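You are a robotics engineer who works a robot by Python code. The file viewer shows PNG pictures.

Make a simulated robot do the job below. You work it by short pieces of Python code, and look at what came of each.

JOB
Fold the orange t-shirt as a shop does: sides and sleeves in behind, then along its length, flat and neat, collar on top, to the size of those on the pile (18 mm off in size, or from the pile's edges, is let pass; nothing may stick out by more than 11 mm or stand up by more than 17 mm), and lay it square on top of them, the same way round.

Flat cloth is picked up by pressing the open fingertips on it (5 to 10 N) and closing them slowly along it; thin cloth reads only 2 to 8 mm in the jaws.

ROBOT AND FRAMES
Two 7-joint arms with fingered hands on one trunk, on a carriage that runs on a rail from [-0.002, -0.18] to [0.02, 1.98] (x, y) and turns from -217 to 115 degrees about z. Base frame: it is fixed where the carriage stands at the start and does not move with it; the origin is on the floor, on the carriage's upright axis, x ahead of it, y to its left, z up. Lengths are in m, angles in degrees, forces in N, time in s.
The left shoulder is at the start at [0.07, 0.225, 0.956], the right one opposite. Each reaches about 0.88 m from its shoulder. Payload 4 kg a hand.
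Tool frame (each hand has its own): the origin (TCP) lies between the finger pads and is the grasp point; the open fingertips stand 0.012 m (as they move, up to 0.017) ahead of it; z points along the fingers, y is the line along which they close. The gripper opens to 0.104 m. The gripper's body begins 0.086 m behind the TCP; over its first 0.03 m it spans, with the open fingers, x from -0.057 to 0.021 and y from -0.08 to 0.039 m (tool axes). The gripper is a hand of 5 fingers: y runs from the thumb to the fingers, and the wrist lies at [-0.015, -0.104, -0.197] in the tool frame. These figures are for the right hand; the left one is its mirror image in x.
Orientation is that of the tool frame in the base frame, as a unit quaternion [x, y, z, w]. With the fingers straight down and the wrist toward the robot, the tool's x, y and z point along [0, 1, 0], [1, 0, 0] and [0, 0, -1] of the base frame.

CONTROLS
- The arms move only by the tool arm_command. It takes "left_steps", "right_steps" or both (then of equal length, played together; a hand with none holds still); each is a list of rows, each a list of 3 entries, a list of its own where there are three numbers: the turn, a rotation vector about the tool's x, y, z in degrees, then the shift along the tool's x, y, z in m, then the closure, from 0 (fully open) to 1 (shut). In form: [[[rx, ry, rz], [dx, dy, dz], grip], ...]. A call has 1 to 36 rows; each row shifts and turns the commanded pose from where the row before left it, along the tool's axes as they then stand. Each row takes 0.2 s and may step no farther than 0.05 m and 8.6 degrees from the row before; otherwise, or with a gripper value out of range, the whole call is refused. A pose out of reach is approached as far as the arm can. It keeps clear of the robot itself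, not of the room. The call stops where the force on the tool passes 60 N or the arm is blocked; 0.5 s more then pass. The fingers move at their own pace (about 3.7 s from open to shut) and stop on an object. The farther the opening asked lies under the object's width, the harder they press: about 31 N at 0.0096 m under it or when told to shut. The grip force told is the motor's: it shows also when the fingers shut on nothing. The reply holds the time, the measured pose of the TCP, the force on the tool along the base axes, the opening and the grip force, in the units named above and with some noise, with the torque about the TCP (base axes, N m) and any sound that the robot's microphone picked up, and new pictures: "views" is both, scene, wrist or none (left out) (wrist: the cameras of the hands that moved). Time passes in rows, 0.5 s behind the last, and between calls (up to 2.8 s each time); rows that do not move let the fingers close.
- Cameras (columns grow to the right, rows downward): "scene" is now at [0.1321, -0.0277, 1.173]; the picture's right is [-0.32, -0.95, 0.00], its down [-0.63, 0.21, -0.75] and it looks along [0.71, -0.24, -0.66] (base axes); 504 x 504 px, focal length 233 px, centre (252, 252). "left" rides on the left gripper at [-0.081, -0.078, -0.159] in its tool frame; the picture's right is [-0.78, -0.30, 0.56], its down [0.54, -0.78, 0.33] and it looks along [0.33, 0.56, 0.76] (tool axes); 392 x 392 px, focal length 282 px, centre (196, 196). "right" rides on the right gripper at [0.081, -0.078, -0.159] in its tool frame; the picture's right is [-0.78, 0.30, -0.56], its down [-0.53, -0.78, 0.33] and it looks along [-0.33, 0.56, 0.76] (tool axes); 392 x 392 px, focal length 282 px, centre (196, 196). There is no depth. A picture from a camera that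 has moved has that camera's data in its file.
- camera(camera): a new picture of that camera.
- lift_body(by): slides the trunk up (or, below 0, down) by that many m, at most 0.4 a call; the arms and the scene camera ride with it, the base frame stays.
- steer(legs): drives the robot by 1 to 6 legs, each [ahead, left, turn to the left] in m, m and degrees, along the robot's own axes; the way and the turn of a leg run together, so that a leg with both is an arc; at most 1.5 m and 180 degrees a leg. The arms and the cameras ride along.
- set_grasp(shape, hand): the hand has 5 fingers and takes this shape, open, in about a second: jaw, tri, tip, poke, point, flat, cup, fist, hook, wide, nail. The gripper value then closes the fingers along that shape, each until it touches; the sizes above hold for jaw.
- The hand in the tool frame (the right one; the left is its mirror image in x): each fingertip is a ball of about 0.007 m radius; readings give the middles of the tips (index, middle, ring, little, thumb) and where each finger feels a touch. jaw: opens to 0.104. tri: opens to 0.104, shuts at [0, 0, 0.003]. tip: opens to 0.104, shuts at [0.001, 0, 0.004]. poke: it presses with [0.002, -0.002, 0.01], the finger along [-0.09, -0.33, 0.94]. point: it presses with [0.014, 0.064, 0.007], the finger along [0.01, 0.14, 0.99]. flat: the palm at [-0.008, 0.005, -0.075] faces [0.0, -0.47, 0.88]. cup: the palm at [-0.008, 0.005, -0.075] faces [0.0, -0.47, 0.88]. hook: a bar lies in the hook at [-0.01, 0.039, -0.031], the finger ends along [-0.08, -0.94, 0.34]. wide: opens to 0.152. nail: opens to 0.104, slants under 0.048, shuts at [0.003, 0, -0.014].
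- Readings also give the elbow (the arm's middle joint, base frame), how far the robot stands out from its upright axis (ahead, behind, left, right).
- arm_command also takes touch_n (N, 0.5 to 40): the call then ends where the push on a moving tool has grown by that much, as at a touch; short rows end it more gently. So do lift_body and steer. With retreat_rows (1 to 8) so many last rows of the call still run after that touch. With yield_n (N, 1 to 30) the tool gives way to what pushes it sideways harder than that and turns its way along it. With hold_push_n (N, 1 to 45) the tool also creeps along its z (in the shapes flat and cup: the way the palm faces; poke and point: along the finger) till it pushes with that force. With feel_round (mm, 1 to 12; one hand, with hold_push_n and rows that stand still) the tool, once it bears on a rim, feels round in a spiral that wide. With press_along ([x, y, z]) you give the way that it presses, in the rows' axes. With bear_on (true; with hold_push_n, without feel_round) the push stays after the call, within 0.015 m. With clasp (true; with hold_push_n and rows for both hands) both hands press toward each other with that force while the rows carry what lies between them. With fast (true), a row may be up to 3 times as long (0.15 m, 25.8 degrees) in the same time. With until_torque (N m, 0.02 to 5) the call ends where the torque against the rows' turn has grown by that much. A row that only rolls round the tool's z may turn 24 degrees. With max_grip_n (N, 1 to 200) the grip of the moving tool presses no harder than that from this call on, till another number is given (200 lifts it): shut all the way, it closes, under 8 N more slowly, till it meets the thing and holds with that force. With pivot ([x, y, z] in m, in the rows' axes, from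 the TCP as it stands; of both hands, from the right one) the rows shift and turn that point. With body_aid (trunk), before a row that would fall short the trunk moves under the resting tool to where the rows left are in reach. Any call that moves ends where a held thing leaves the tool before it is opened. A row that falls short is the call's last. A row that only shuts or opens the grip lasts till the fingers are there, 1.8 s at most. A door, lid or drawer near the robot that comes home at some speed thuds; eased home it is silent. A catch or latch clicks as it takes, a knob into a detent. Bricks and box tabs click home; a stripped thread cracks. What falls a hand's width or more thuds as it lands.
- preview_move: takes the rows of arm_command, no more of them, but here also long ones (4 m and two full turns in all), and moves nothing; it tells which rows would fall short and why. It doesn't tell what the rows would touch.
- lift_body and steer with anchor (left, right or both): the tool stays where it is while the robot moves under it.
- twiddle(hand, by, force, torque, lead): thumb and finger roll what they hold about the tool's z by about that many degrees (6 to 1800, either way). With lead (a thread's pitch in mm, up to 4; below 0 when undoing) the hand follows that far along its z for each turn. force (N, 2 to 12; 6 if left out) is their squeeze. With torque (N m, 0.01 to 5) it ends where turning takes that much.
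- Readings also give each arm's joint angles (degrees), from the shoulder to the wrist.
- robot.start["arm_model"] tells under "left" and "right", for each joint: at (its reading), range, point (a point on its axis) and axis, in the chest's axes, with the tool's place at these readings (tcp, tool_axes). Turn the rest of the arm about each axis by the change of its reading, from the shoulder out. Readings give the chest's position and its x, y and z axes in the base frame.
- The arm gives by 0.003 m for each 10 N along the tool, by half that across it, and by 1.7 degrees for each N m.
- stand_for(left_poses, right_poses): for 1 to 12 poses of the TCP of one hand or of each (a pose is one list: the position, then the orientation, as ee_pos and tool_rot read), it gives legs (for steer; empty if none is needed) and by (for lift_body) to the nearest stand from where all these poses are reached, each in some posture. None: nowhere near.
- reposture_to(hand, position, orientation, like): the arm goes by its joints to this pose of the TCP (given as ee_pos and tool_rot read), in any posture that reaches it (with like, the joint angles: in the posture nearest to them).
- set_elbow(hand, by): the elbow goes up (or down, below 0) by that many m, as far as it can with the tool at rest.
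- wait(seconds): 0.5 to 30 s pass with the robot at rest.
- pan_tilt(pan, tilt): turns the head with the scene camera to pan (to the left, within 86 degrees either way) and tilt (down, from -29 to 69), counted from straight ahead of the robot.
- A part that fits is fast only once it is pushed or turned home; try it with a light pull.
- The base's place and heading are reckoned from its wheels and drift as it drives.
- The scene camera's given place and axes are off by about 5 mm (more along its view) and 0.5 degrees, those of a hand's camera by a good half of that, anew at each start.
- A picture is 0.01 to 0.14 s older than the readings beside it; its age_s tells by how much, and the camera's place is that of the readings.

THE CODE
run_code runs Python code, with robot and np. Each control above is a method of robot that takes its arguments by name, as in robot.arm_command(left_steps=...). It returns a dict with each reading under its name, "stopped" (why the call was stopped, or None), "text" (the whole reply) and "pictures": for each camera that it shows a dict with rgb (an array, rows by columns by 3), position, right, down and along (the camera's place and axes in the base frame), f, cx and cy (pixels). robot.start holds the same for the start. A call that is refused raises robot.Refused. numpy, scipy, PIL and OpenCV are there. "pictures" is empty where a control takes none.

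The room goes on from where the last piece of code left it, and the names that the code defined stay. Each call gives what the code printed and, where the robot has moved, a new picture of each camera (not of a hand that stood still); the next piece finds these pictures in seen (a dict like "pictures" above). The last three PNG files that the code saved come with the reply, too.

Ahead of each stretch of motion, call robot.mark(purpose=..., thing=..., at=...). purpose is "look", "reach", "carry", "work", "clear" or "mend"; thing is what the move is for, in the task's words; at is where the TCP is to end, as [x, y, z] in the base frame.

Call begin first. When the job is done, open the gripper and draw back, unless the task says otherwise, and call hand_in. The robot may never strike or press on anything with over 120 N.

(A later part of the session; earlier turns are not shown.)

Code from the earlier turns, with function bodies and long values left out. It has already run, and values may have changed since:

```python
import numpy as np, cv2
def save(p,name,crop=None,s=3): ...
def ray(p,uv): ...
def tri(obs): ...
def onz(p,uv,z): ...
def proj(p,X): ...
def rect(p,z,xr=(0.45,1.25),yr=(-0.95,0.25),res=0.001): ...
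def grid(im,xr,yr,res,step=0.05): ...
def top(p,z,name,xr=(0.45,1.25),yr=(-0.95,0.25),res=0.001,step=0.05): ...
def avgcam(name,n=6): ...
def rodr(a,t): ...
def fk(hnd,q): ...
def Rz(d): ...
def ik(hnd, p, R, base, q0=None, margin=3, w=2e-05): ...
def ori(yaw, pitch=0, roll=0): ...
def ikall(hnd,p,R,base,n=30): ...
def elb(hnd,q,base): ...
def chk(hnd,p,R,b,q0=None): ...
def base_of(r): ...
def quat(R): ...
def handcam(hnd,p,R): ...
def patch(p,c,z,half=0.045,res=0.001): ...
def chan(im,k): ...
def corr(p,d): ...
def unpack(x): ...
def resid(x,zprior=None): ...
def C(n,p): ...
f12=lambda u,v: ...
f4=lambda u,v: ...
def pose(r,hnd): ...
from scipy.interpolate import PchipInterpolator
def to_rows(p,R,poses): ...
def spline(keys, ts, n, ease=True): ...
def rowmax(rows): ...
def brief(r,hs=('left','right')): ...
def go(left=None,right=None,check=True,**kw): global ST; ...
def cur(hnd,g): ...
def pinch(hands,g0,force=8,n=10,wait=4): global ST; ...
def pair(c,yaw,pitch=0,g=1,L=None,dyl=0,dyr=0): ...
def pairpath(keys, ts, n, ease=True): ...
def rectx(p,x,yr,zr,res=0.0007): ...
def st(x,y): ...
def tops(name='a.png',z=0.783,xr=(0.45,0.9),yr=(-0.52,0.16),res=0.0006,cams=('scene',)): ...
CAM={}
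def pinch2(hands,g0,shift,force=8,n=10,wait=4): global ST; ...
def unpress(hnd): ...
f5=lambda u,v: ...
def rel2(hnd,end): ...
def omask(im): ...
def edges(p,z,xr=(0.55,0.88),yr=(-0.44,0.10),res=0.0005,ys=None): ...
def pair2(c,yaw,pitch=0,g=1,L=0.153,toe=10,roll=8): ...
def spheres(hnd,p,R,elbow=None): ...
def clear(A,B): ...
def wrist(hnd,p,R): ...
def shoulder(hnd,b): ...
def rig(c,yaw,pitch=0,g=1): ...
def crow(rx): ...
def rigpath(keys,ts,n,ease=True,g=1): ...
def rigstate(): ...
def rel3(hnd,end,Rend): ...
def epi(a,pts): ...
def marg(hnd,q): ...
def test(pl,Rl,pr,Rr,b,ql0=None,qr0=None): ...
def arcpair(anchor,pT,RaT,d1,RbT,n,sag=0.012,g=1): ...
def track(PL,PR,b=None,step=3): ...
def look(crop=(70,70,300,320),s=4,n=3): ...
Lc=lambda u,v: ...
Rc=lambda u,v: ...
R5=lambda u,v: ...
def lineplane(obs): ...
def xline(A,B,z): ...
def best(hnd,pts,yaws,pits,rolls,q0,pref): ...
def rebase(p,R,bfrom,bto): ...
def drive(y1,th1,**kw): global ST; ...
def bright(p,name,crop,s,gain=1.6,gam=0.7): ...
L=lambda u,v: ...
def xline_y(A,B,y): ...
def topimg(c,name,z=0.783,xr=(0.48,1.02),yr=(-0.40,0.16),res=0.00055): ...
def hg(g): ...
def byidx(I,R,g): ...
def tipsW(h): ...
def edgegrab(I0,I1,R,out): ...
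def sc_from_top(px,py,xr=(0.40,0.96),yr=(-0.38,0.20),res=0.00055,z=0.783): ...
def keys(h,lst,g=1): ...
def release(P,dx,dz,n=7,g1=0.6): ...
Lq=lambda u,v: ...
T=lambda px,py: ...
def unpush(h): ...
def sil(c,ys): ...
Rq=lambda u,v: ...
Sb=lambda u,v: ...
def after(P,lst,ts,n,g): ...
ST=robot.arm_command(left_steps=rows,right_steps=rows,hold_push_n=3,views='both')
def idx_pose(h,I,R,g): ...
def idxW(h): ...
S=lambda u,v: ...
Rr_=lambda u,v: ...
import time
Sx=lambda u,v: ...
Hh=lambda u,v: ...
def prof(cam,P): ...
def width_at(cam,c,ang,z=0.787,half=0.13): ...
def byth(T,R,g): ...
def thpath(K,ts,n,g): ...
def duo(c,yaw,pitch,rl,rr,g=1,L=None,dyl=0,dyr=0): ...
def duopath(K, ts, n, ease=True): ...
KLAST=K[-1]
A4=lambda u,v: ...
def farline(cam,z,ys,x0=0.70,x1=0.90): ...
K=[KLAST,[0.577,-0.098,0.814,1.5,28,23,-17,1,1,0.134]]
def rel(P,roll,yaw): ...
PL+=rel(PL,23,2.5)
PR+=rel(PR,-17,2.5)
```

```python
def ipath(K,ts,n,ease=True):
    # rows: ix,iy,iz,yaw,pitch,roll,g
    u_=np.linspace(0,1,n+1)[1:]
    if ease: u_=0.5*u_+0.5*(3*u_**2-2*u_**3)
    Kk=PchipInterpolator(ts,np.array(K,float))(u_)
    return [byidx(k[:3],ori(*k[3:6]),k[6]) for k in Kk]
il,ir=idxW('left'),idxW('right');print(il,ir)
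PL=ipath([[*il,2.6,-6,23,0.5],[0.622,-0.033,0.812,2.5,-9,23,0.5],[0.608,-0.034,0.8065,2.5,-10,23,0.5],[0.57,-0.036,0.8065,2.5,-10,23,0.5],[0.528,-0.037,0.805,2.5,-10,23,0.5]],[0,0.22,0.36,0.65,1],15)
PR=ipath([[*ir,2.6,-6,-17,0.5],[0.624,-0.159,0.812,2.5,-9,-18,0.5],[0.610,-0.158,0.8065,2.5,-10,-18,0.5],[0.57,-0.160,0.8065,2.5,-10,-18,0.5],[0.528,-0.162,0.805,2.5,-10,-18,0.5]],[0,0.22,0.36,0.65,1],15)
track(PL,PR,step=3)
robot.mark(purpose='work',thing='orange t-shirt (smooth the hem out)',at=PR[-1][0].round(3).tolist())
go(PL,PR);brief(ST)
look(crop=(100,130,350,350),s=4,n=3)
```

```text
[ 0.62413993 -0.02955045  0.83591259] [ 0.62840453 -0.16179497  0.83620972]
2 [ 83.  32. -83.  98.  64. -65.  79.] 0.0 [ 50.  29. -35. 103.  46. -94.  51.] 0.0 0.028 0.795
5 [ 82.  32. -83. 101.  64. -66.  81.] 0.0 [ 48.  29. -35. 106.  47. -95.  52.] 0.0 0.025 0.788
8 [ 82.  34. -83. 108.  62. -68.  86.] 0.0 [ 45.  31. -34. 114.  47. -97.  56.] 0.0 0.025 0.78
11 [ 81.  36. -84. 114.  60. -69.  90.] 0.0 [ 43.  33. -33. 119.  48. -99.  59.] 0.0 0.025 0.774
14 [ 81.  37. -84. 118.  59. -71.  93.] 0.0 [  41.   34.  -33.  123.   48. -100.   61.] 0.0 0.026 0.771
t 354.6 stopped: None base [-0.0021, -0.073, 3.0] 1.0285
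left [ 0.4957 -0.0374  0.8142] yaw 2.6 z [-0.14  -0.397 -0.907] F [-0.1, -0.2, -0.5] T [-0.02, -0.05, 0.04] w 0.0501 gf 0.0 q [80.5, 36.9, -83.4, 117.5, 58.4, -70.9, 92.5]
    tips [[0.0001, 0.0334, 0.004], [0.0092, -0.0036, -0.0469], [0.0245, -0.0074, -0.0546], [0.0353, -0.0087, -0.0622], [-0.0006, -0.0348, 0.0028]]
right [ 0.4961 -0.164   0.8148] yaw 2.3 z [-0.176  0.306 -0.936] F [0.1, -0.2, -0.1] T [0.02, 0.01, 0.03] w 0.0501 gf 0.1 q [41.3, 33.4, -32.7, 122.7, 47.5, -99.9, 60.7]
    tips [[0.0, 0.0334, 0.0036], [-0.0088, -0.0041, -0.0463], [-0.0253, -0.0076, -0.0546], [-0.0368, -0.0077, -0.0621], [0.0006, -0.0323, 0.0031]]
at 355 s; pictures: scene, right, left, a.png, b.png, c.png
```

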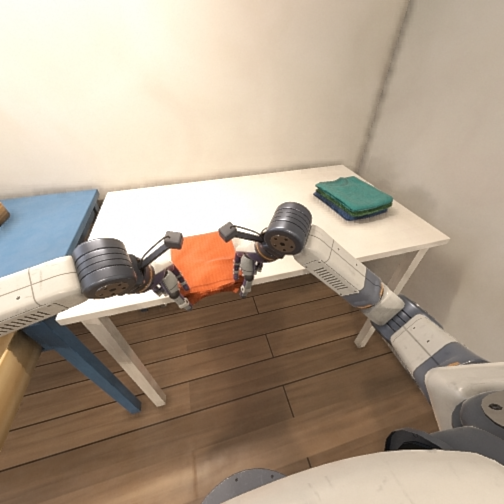

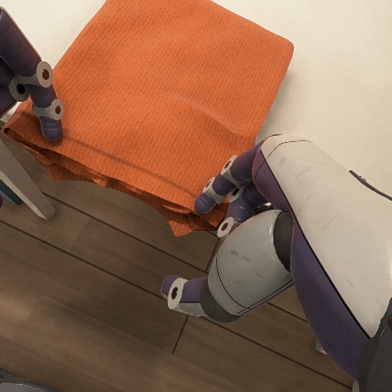

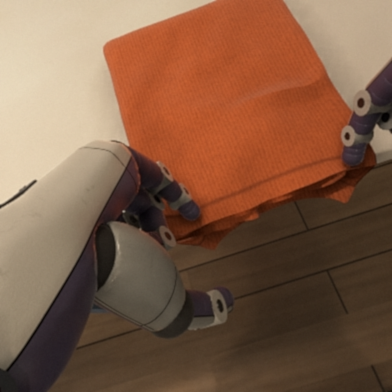

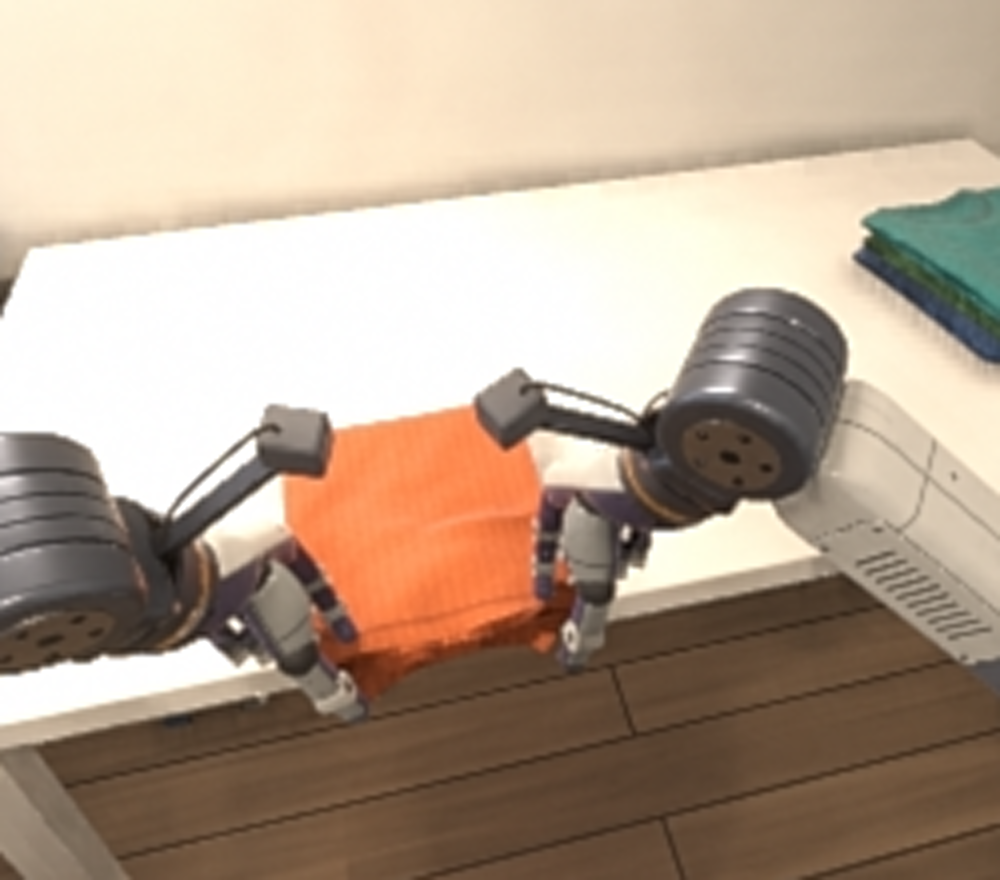

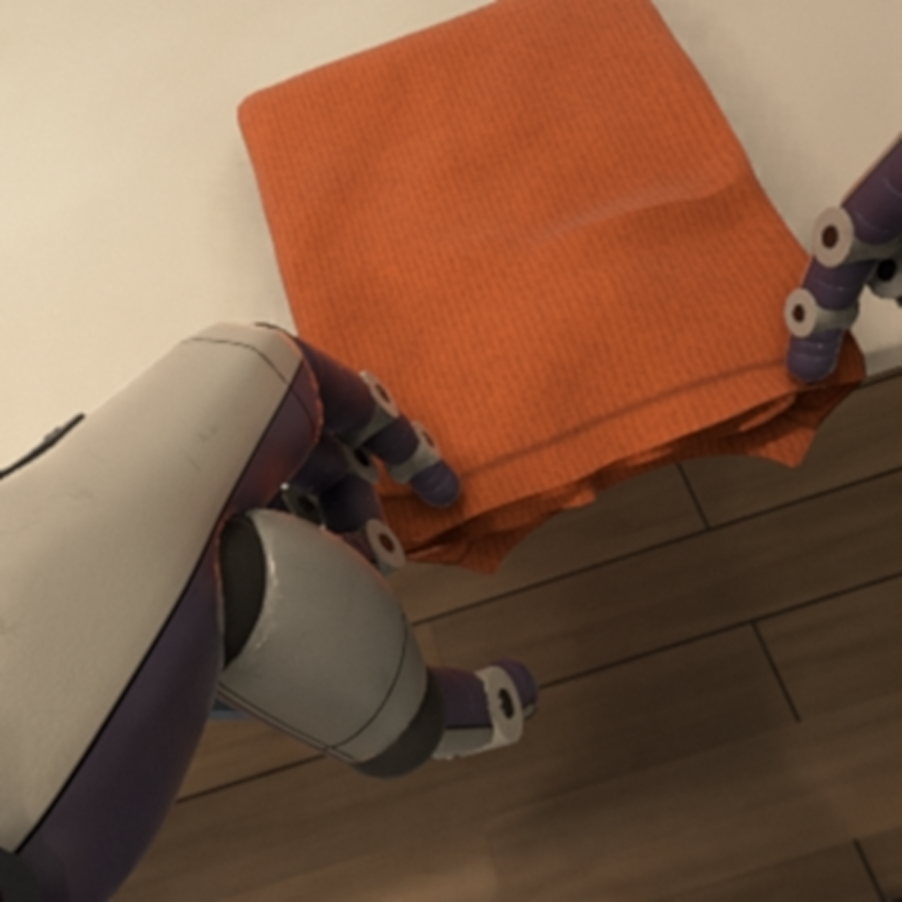

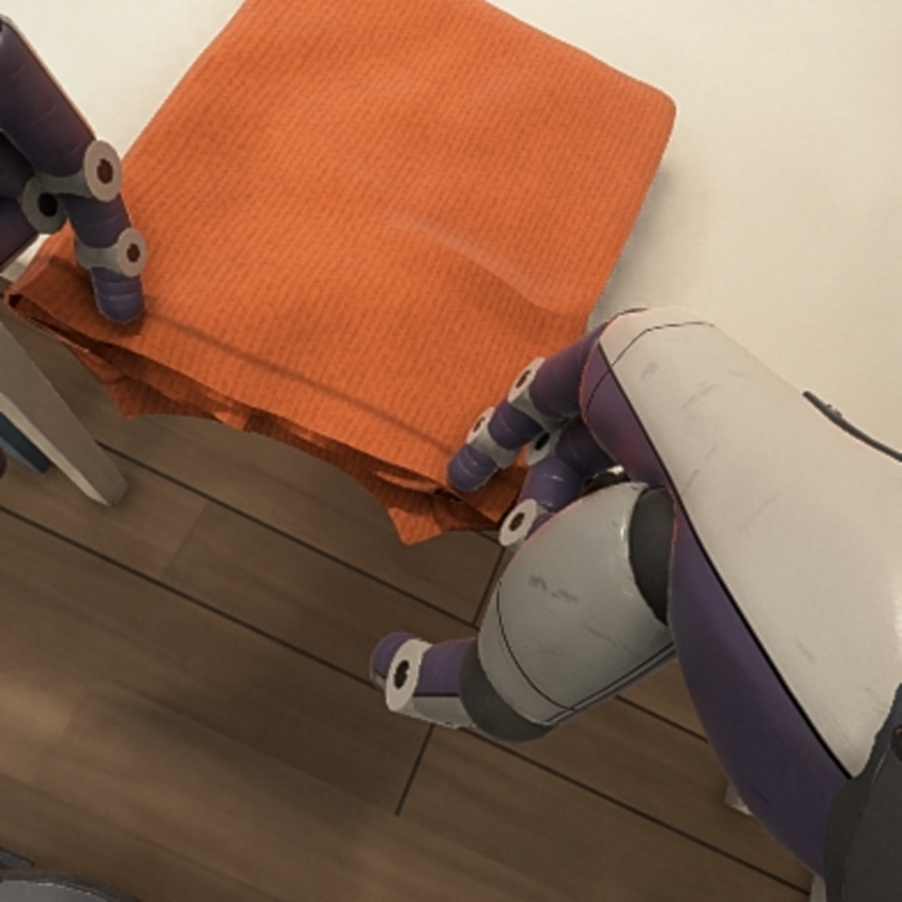

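```python
for c,f in (('left','b.png'),('right','c.png')): topimg(c,f,z=0.795,xr=(0.47,0.77),yr=(-0.23,0.05),res=0.0003)
for nm,a,b in [('Ltip',(493,573),(126,418)),('Rtip',(797,467),(405,545)),('Lflap inner',(593,500),(243,430)),('Rflap wr',(741,429),(376,474))]:
    X,e=tri([(CAM['left'],Hh(*a)),(CAM['right'],Hh(*b))]);print(nm,X.round(4),np.round(e,4))
print([CAM[c]['position'].round(3) for c in CAM])
def near_edge_pts(cam,pts,z): return [onz(cam,Hh(*p),z).round(4) for p in pts]
for z in (0.795,0.80,0.805):
    print(z,near_edge_pts(CAM['left'],[(480,511),(600,468),(700,432),(790,394)],z))
    print(z,near_edge_pts(CAM['right'],[(30,300),(130,352),(250,407),(350,446),(440,482)],z))
```

```text
Ltip [ 0.5041 -0.0432  0.7648] [0.0008 0.0008]
Rtip [ 0.5032 -0.1533  0.7754] [0.0006 0.0006]
Lflap inner [ 0.5143 -0.0844  0.7791] [0.0004 0.0004]
Rflap wr [ 0.515  -0.1334  0.7979] [0.0008 0.0008]
[array([ 0.128, -0.092,  1.252]), array([ 0.452, -0.051,  0.999]), array([ 0.445, -0.139,  1.002])]
0.795 [array([ 0.5189, -0.0465,  0.795 ]), array([ 0.5196, -0.0881,  0.795 ]), array([ 0.5203, -0.1225,  0.795 ]), array([ 0.5227, -0.1541,  0.795 ])]
0.795 [array([ 0.5172, -0.0086,  0.795 ]), array([ 0.5161, -0.0441,  0.795 ]), array([ 0.5171, -0.0863,  0.795 ]), array([ 0.5201, -0.1213,  0.795 ]), array([ 0.5226, -0.1539,  0.795 ])]
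0.8 [array([ 0.5172, -0.0466,  0.8   ]), array([ 0.5179, -0.0872,  0.8   ]), array([ 0.5186, -0.1207,  0.8   ]), array([ 0.5209, -0.1516,  0.8   ])]
0.8 [array([ 0.5155, -0.0118,  0.8   ]), array([ 0.5144, -0.0464,  0.8   ]), array([ 0.5153, -0.0876,  0.8   ]), array([ 0.5183, -0.1217,  0.8   ]), array([ 0.5207, -0.1535,  0.8   ])]
0.805 [array([ 0.5156, -0.0467,  0.805 ]), array([ 0.5163, -0.0863,  0.805 ]), array([ 0.5169, -0.119 ,  0.805 ]), array([ 0.5192, -0.1491,  0.805 ])]
0.805 [array([ 0.5137, -0.0149,  0.805 ]), array([ 0.5127, -0.0487,  0.805 ]), array([ 0.5136, -0.0888,  0.805 ]), array([ 0.5164, -0.1221,  0.805 ]), array([ 0.5188, -0.1531,  0.805 ])]
at 355 s; pictures: b.png, c.png
```

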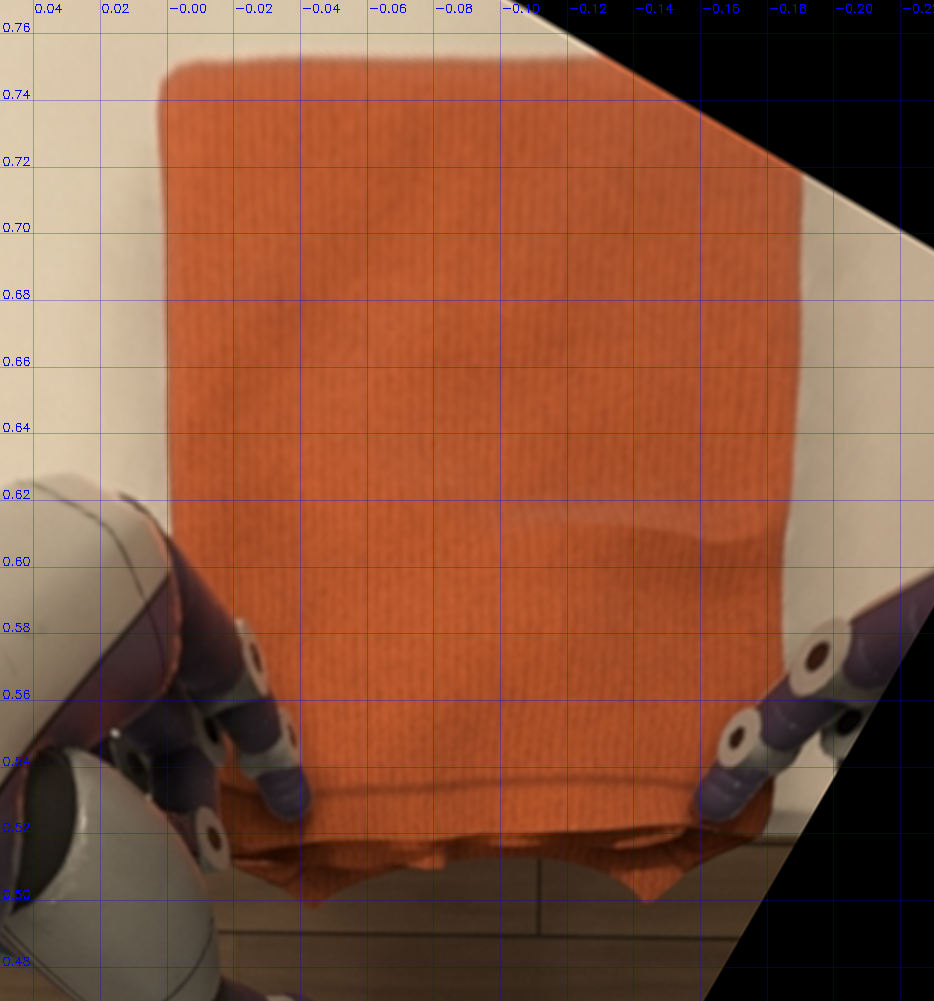

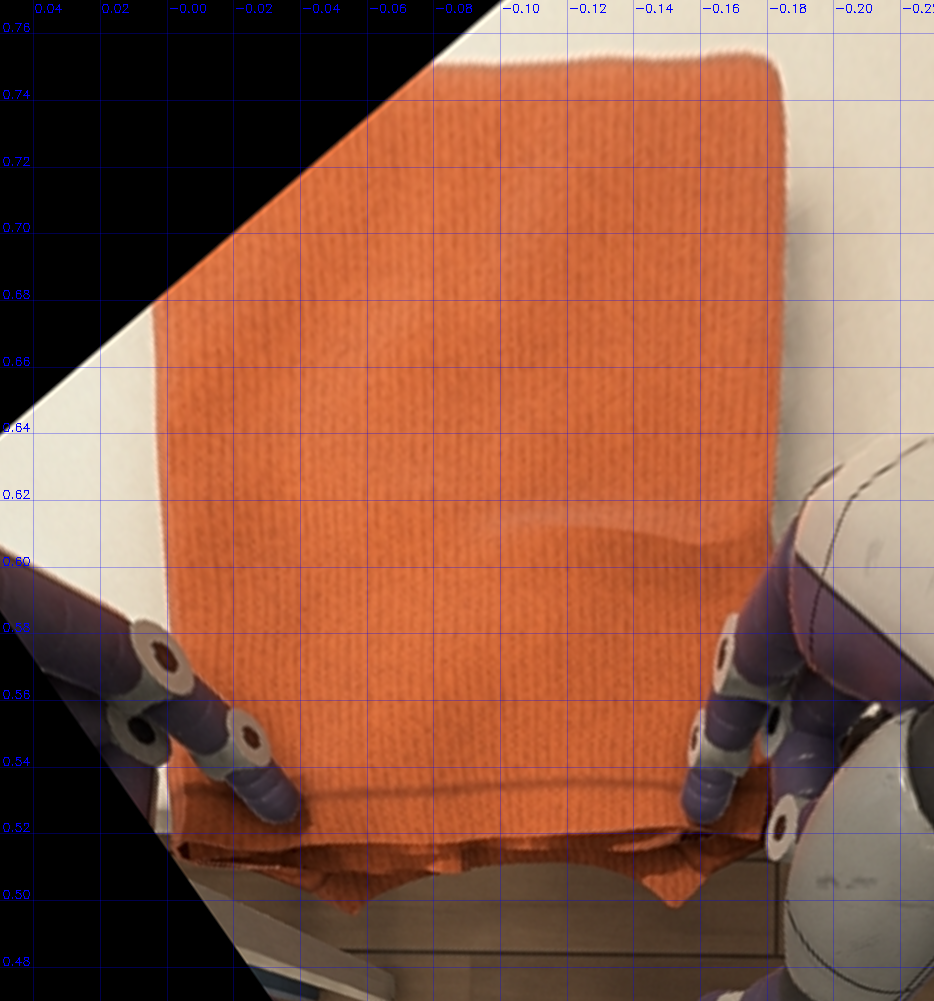

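```python
NP=np.array([0.692,-0.696]);AX=8.0
def pw(a_,t_,z=0): 
    c,s=np.cos(np.radians(AX)),np.sin(np.radians(AX));return np.array([NP[0]+a_*c-t_*s,NP[1]+a_*s+t_*c,z])
# rigid packet pulled by one point, Coulomb friction
from scipy.optimize import minimize
gx,gy=np.meshgrid(np.linspace(0.005,0.22,16),np.linspace(-0.085,0.085,13));PTS=np.c_[gx.ravel(),gy.ravel()];GRIP=np.array([0.1875,-0.069])
def pull(path,phi,w=None):
    out=[];w=np.where(np.linalg.norm(PTS-GRIP,axis=1)<0.05,0,1.0)*(1+0.25*(PTS[:,0]>0.06)) if w is None else w
    for p0,p1 in zip(path[:-1],path[1:]):
        d=p1-p0;c,s=np.cos(phi),np.sin(phi);r=(PTS-GRIP)@np.array([[c,s],[-s,c]])
        f=lambda om:(w*np.hypot(d[0]-om[0]*r[:,1],d[1]+om[0]*r[:,0])).sum()
        oms=np.linspace(-0.03,0.03,601);phi+=oms[np.argmin([f([o]) for o in oms])]
    return phi
for da,dt in [(0.067,0.06),(0.085,0.04),(0.095,0.025),(0.11,0.0)]:
    path=np.linspace(GRIP+[-da,dt],GRIP,40)
    print(da,dt,[(p,round(np.degrees(pull(path,np.radians(p))),1)) for p in (0,-5,-10,-15,-20)])
t0=time.time()
for da,dt,ph in [(0.067,0.06,0),(0.085,0.045,-7),(0.095,0.03,-12),(0.075,0.045,-7),(0.085,0.03,-12)]:
    pr=pw(0.1875-da,-0.069+dt,0.862);n_=Rz(AX+ph)@[0,1,0];pl=pr+0.138*n_
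    for th in (-22,-25,-28):
        b=(-0.18,th,1.0);o=[]
        for dy,rl,rr in [(0,40,0),(-12,32,-8),(-20,26,-14)]:
            ql,el,qr,er,c,zm=test(pl,ori(AX+ph+dy,45,rl),pr,ori(AX+ph+dy,45,rr),b);o.append((round(el*1000),round(er*1000),int(ql[3]),int(qr[3]),round(c,3),round(zm,3)))
        print(da,dt,ph,th,o)
print(time.time()-t0)
```

```text
0.067 0.06 [(0, np.float64(1.0)), (-5, np.float64(-1.5)), (-10, np.float64(-4.1)), (-15, np.float64(-6.7)), (-20, np.float64(-9.3))]
0.085 0.04 [(0, np.float64(9.4)), (-5, np.float64(6.9)), (-10, np.float64(4.3)), (-15, np.float64(1.7)), (-20, np.float64(-1.0))]
0.095 0.025 [(0, np.float64(15.0)), (-5, np.float64(12.4)), (-10, np.float64(9.8)), (-15, np.float64(7.1)), (-20, np.float64(4.2))]
0.11 0.0 [(0, np.float64(23.8)), (-5, np.float64(21.2)), (-10, np.float64(18.4)), (-15, np.float64(15.4)), (-20, np.float64(12.2))]
0.067 0.06 0 -22 [(0, 35, 34, 6, np.float64(0.036), np.float64(0.83)), (0, 27, 37, 7, np.float64(0.037), np.float64(0.83)), (0, 22, 37, 7, np.float64(0.038), np.float64(0.83))]
0.067 0.06 0 -25 [(0, 45, 42, 6, np.float64(0.036), np.float64(0.83)), (0, 37, 44, 6, np.float64(0.037), np.float64(0.83)), (0, 33, 44, 7, np.float64(0.038), np.float64(0.83))]
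0.067 0.06 0 -28 [(0, 55, 48, 6, np.float64(0.036), np.float64(0.83)), (0, 48, 50, 6, np.float64(0.037), np.float64(0.83)), (0, 44, 50, 6, np.float64(0.038), np.float64(0.83))]
0.085 0.045 -7 -22 [(0, 18, 28, 7, np.float64(0.036), np.float64(0.83)), (0, 10, 29, 7, np.float64(0.037), np.float64(0.83)), (0, 6, 28, 7, np.float64(0.038), np.float64(0.83))]
0.085 0.045 -7 -25 [(0, 28, 38, 7, np.float64(0.036), np.float64(0.83)), (0, 21, 38, 7, np.float64(0.037), np.float64(0.83)), (0, 17, 37, 7, np.float64(0.038), np.float64(0.83))]
0.085 0.045 -7 -28 [(0, 38, 45, 6, np.float64(0.036), np.float64(0.83)), (0, 32, 45, 6, np.float64(0.037), np.float64(0.83)), (0, 28, 44, 7, np.float64(0.038), np.float64(0.83))]
0.095 0.03 -12 -22 [(1, 10, 8, 7, np.float64(0.036), np.float64(0.83)), (3, 4, 9, 7, np.float64(0.037), np.float64(0.83)), (5, 1, 7, 10, np.float64(0.038), np.float64(0.83))]
0.095 0.03 -12 -25 [(0, 21, 27, 7, np.float64(0.036), np.float64(0.83)), (0, 15, 26, 7, np.float64(0.037), np.float64(0.83)), (0, 11, 23, 7, np.float64(0.038), np.float64(0.83))]
0.095 0.03 -12 -28 [(0, 31, 37, 6, np.float64(0.036), np.float64(0.83)), (0, 26, 36, 7, np.float64(0.037), np.float64(0.829)), (0, 22, 34, 7, np.float64(0.038), np.float64(0.83))]
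0.075 0.045 -7 -22 [(0, 25, 22, 6, np.float64(0.036), np.float64(0.83)), (0, 18, 22, 7, np.float64(0.037), np.float64(0.83)), (0, 14, 21, 7, np.float64(0.038), np.float64(0.83))]
0.075 0.045 -7 -25 [(0, 35, 33, 6, np.float64(0.036), np.float64(0.83)), (0, 28, 34, 7, np.float64(0.037), np.float64(0.83)), (0, 25, 33, 6, np.float64(0.038), np.float64(0.83))]
0.075 0.045 -7 -28 [(0, 46, 41, 6, np.float64(0.036), np.float64(0.83)), (0, 39, 41, 6, np.float64(0.037), np.float64(0.83)), (0, 36, 41, 7, np.float64(0.038), np.float64(0.83))]
0.085 0.03 -12 -22 [(8, 18, 7, 6, np.float64(0.036), np.float64(0.83)), (9, 11, 8, 7, np.float64(0.037), np.float64(0.83)), (11, 8, 6, 7, np.float64(0.038), np.float64(0.83))]
0.085 0.03 -12 -25 [(0, 28, 20, 6, np.float64(0.036), np.float64(0.83)), (0, 22, 17, 6, np.float64(0.037), np.float64(0.83)), (0, 19, 10, 7, np.float64(0.038), np.float64(0.83))]
0.085 0.03 -12 -28 [(0, 39, 32, 6, np.float64(0.036), np.float64(0.83)), (0, 33, 31, 6, np.float64(0.037), np.float64(0.83)), (0, 31, 29, 7, np.float64(0.038), np.float64(0.83))]
1.570298433303833
at 355 s; pictures: none, as the robot has not moved
```

```python
il,ir=idxW('left'),idxW('right');print(il,ir)
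IL0=np.array([0.549,-0.0235,0.7905]);IR0=np.array([0.552,-0.1615,0.7905])
PL=ipath([[*il,2.6,-10,23,0.5],[0.534,-0.032,0.817,1,12,25,0.46],[0.546,-0.025,0.816,-1,45,27,0.44],[*(IL0+[0,0,0.010]),-2,58,28,0.45],[*IL0,-2,60,28,0.45]],[0,0.25,0.62,0.85,1],16)
PR=ipath([[*ir,2.3,-10,-18,0.5],[0.535,-0.162,0.817,1,12,-16,0.46],[0.549,-0.1615,0.816,-1,45,-14,0.44],[*(IR0+[0,0,0.010]),-2,58,-13,0.45],[*IR0,-2,60,-13,0.45]],[0,0.25,0.62,0.85,1],16)
print(rowmax(to_rows(*pose(ST,'left'),PL)),rowmax(to_rows(*pose(ST,'right'),PR)));track(PL,PR,step=3)
for p,R,g in PL[::2]: print((p+R@[0,hg(g),0.004]).round(3),(p+R@[0,-hg(g),0.003]).round(3),round(g,2))
print(robot.preview_move(left_steps=to_rows(*pose(ST,'left'),PL),right_steps=to_rows(*pose(ST,'right'),PR))['text'])
```

```text
[ 0.5279977  -0.03738272  0.80479636] [ 0.52834198 -0.16155586  0.80568951]
(np.float64(7.4), np.float64(0.0079)) (np.float64(7.4), np.float64(0.0079))
2 [ 77.  40. -85. 125.  42. -69.  97.] 0.0 [ 37.  36. -35. 131.  36. -94.  61.] 0.0 0.028 0.762
5 [ 68.  43. -87. 131.  11. -65. 102.] 0.0 [ 27.  39. -40. 137.  10. -80.  63.] 0.0 0.033 0.743
8 [ 57.  45. -91. 127. -28. -58. 111.] 0.0 [ 15.  40. -45. 134. -25. -62.  71.] 0.0 0.037 0.718
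11 [ 51.  44. -94. 118. -57. -56. 125.] 0.0 [  9.  37. -48. 126. -55. -52.  87.] 0.0 0.039 0.703
14 [ 49.  43. -95. 114. -65. -57. 130.] 0.0 [  7.  37. -49. 122. -65. -50.  95.] 0.0 0.039 0.699
15 [ 49.  43. -95. 114. -66. -57. 130.] 0.0 [  7.  37. -49. 121. -66. -50.  95.] 0.0 0.039 0.696
[ 0.529 -0.037  0.807] [ 0.462 -0.039  0.816] 0.49
[ 0.531 -0.034  0.814] [ 0.461 -0.036  0.812] 0.47
[ 0.535 -0.032  0.817] [ 0.465 -0.032  0.801] 0.46
[ 0.54  -0.028  0.817] [ 0.476 -0.028  0.783] 0.45
[ 0.545 -0.025  0.816] [ 0.49  -0.024  0.768] 0.44
[ 0.548 -0.024  0.811] [ 0.503 -0.022  0.753] 0.44
[ 0.549 -0.024  0.8  ] [ 0.51  -0.022  0.739] 0.45
[ 0.549 -0.024  0.793] [ 0.512 -0.022  0.731] 0.45
every row is in reach
left fingertips at the last pose, as now bent (base frame): [[0.548, -0.023, 0.787], [0.495, 0.011, 0.776], [0.494, 0.029, 0.773], [0.494, 0.042, 0.773], [0.513, -0.021, 0.73]]
right fingertips at the last pose, as now bent (base frame): [[0.55, -0.162, 0.787], [0.49, -0.18, 0.779], [0.484, -0.197, 0.779], [0.48, -0.209, 0.78], [0.517, -0.161, 0.731]]
at 355 s; pictures: scene
```

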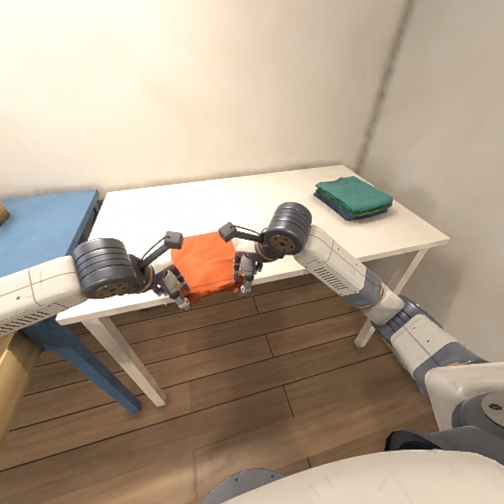

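```python
robot.mark(purpose='reach',thing='folded orange t-shirt (shoulder end)',at=PR[-1][0].round(3).tolist())
go(PL,PR);brief(ST);print(tipsW('left'),tipsW('right'))
look(crop=(100,130,350,350),s=4,n=3)
```

```text
t 358.7 stopped: None base [-0.0021, -0.073, 3.0] 1.0292
left [ 0.5275 -0.0205  0.762 ] yaw -1.8 z [ 0.748 -0.5   -0.437] F [-0.9, -0.3, 2.8] T [-0.14, -0.14, 0.16] w 0.0603 gf 0.0 q [46.4, 43.2, -91.9, 113.5, -66.7, -54.7, 129.9]
    tips [[-0.0002, 0.0375, 0.0048], [0.0092, -0.0036, -0.0469], [0.0245, -0.0074, -0.0546], [0.0353, -0.0087, -0.0622], [0.0004, -0.0359, 0.0035]]
right [ 0.5296 -0.1622  0.7623] yaw -1.6 z [ 0.853  0.195 -0.485] F [-0.7, -0.5, 3.6] T [0.01, -0.07, 0.03] w 0.0594 gf 0.1 q [4.1, 34.2, -44.7, 120.9, -66.7, -46.5, 93.4]
    tips [[-0.0002, 0.039, 0.004], [-0.0088, -0.0041, -0.0463], [-0.0253, -0.0076, -0.0546], [-0.0368, -0.0077, -0.0621], [0.001, -0.0368, 0.0037]]
(array([ 0.5496, -0.0237,  0.7925]), array([ 0.5125, -0.0213,  0.7292])) (array([ 0.5524, -0.1622,  0.7942]), array([ 0.5143, -0.16  ,  0.7287]))
at 359 s; pictures: scene, right, left, a.png, b.png, c.png
```

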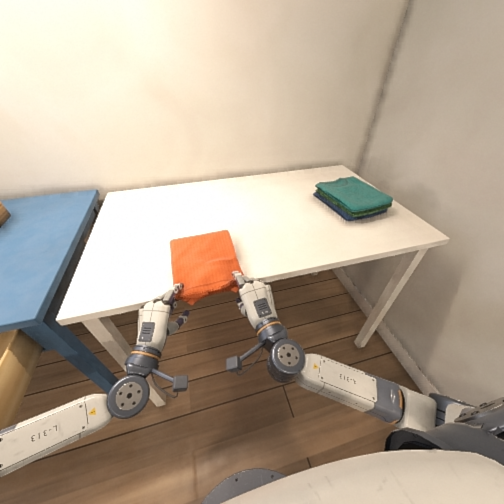

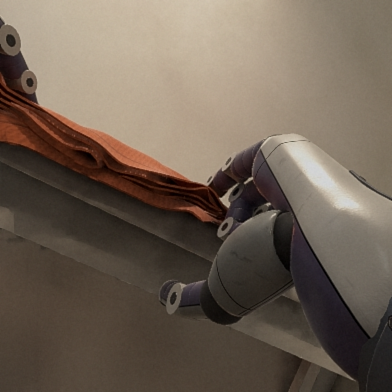

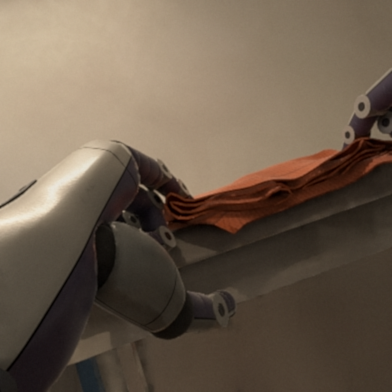

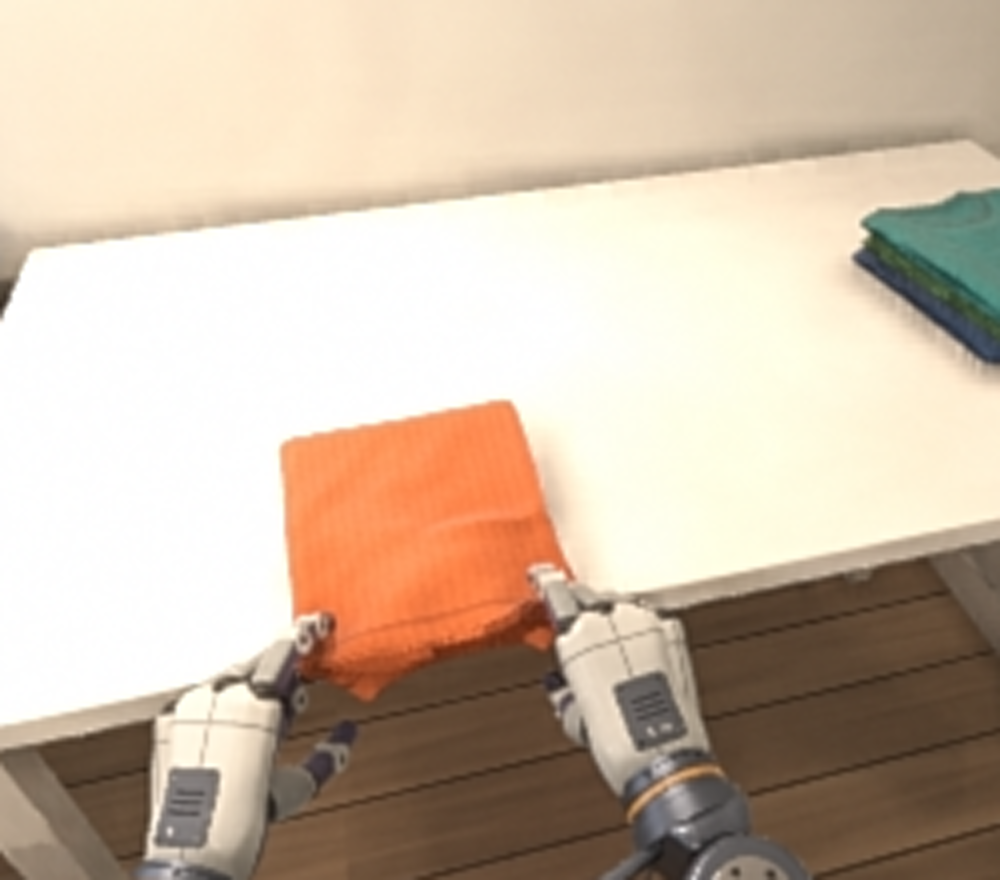

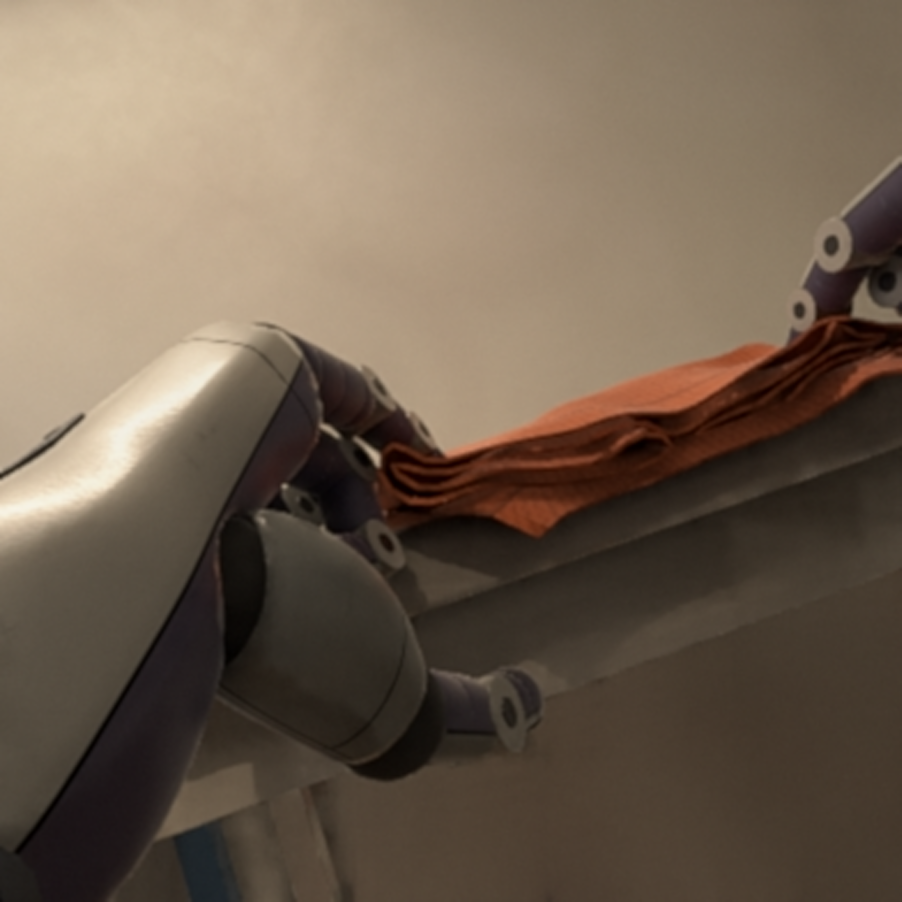

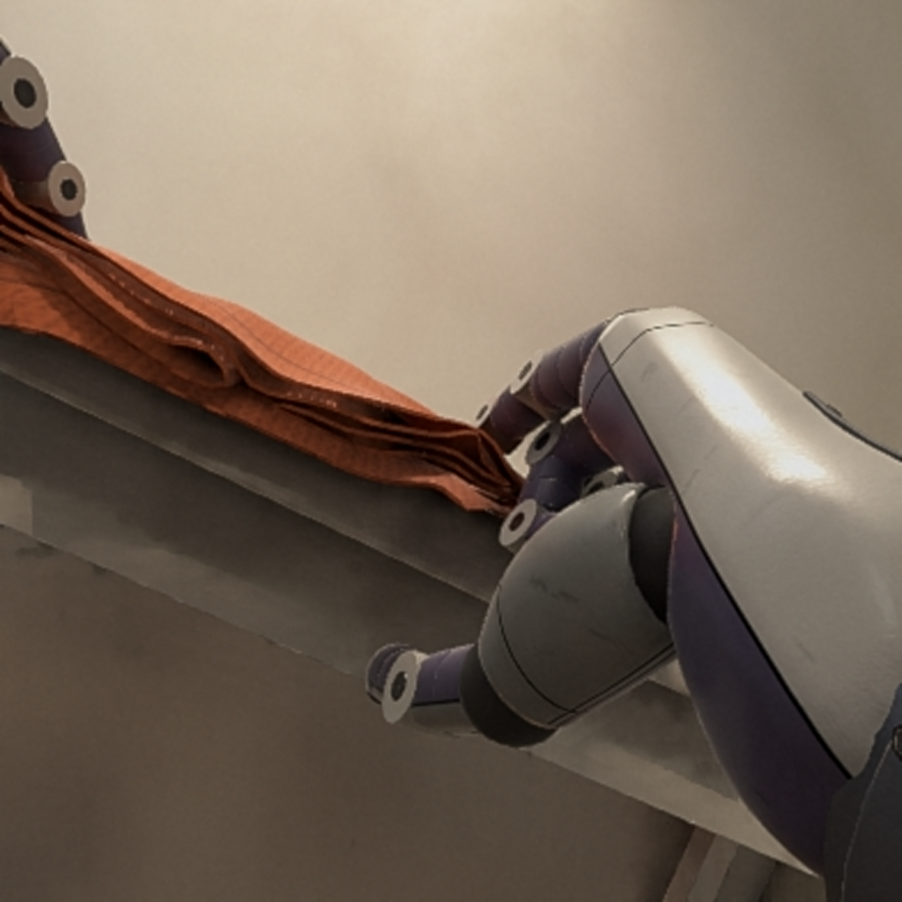

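```python
def eg(I0,I1,R,out,g0=0.45):
    P=[byidx(I0+(I1-I0)*w,R,g0) for w in (0.2,0.5,0.8,1.0)]
    for g in np.linspace(g0,1,13)[1:]:
        w=np.clip((g-0.8)/0.2,0,1);P.append(byidx(I1+w*np.array(out),R,g))
    return P+[P[-1]]*2
unpush('left');unpush('right')
PL=eg(IL0,np.array([0.533,-0.0235,0.7905]),ori(-2,60,28),[-0.006,0,0.002]);PR=eg(IR0,np.array([0.533,-0.1615,0.791]),ori(-2,60,-13),[-0.007,0,0.002])
for p,R,g in PR[3::2]: print((p+R@[0,hg(g),0.004]).round(3),(p+R@[0,-hg(g),0.003]).round(3),round(g,2))
robot.mark(purpose='reach',thing='folded orange t-shirt (shoulder end)',at=PR[-1][0].round(3).tolist())
go(PL,PR);brief(ST);print(tipsW('left'),tipsW('right'))
look(crop=(100,130,350,350),s=4,n=3)
```

```text
[ 0.533 -0.162  0.791] [ 0.496 -0.16   0.729] 0.45
[ 0.533 -0.162  0.791] [ 0.501 -0.161  0.737] 0.54
[ 0.533 -0.162  0.791] [ 0.506 -0.161  0.746] 0.63
[ 0.533 -0.162  0.791] [ 0.511 -0.161  0.754] 0.73
[ 0.532 -0.162  0.791] [ 0.515 -0.161  0.763] 0.82
[ 0.529 -0.162  0.792] [ 0.517 -0.161  0.772] 0.91
[ 0.526 -0.162  0.793] [ 0.518 -0.161  0.781] 1.0
[ 0.526 -0.162  0.793] [ 0.518 -0.161  0.781] 1.0
t 362.9 stopped: None base [-0.0021, -0.073, 3.0] 1.0284
left [ 0.521  -0.0213  0.7894] yaw -1.9 z [ 0.746 -0.496 -0.444] F [0.5, -0.5, 2.3] T [-0.16, -0.16, 0.18] w 0.0 gf 11.2 q [48.5, 44.8, -91.3, 118.9, -61.3, -55.2, 124.9]
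    tips [[-0.0013, 0.0081, 0.0048], [0.0094, -0.0039, -0.0505], [0.0245, -0.0062, -0.0586], [0.036, -0.0078, -0.0639], [0.0001, -0.01, 0.0043]]
right [ 0.52   -0.1619  0.7901] yaw -1.8 z [ 0.848  0.197 -0.492] F [0.6, -0.5, 2.2] T [0.04, -0.04, 0.02] w 0.0117 gf 10.5 q [4.4, 34.9, -44.0, 126.7, -60.5, -48.7, 86.5]
    tips [[0.0021, 0.0074, 0.0041], [-0.0093, -0.0029, -0.0585], [-0.0257, -0.0063, -0.0641], [-0.0358, -0.0067, -0.0689], [0.0022, -0.0117, 0.0022]]
    left_mean force [-0.3, -0.53, 1.01]
    right_mean force [0.81, -0.15, 1.68]
(array([ 0.5281, -0.0249,  0.7946]), array([ 0.5192, -0.0232,  0.7788])) (array([ 0.5269, -0.1592,  0.7947]), array([ 0.5156, -0.1591,  0.7792]))
at 363 s; pictures: scene, right, left, a.png, b.png, c.png
```

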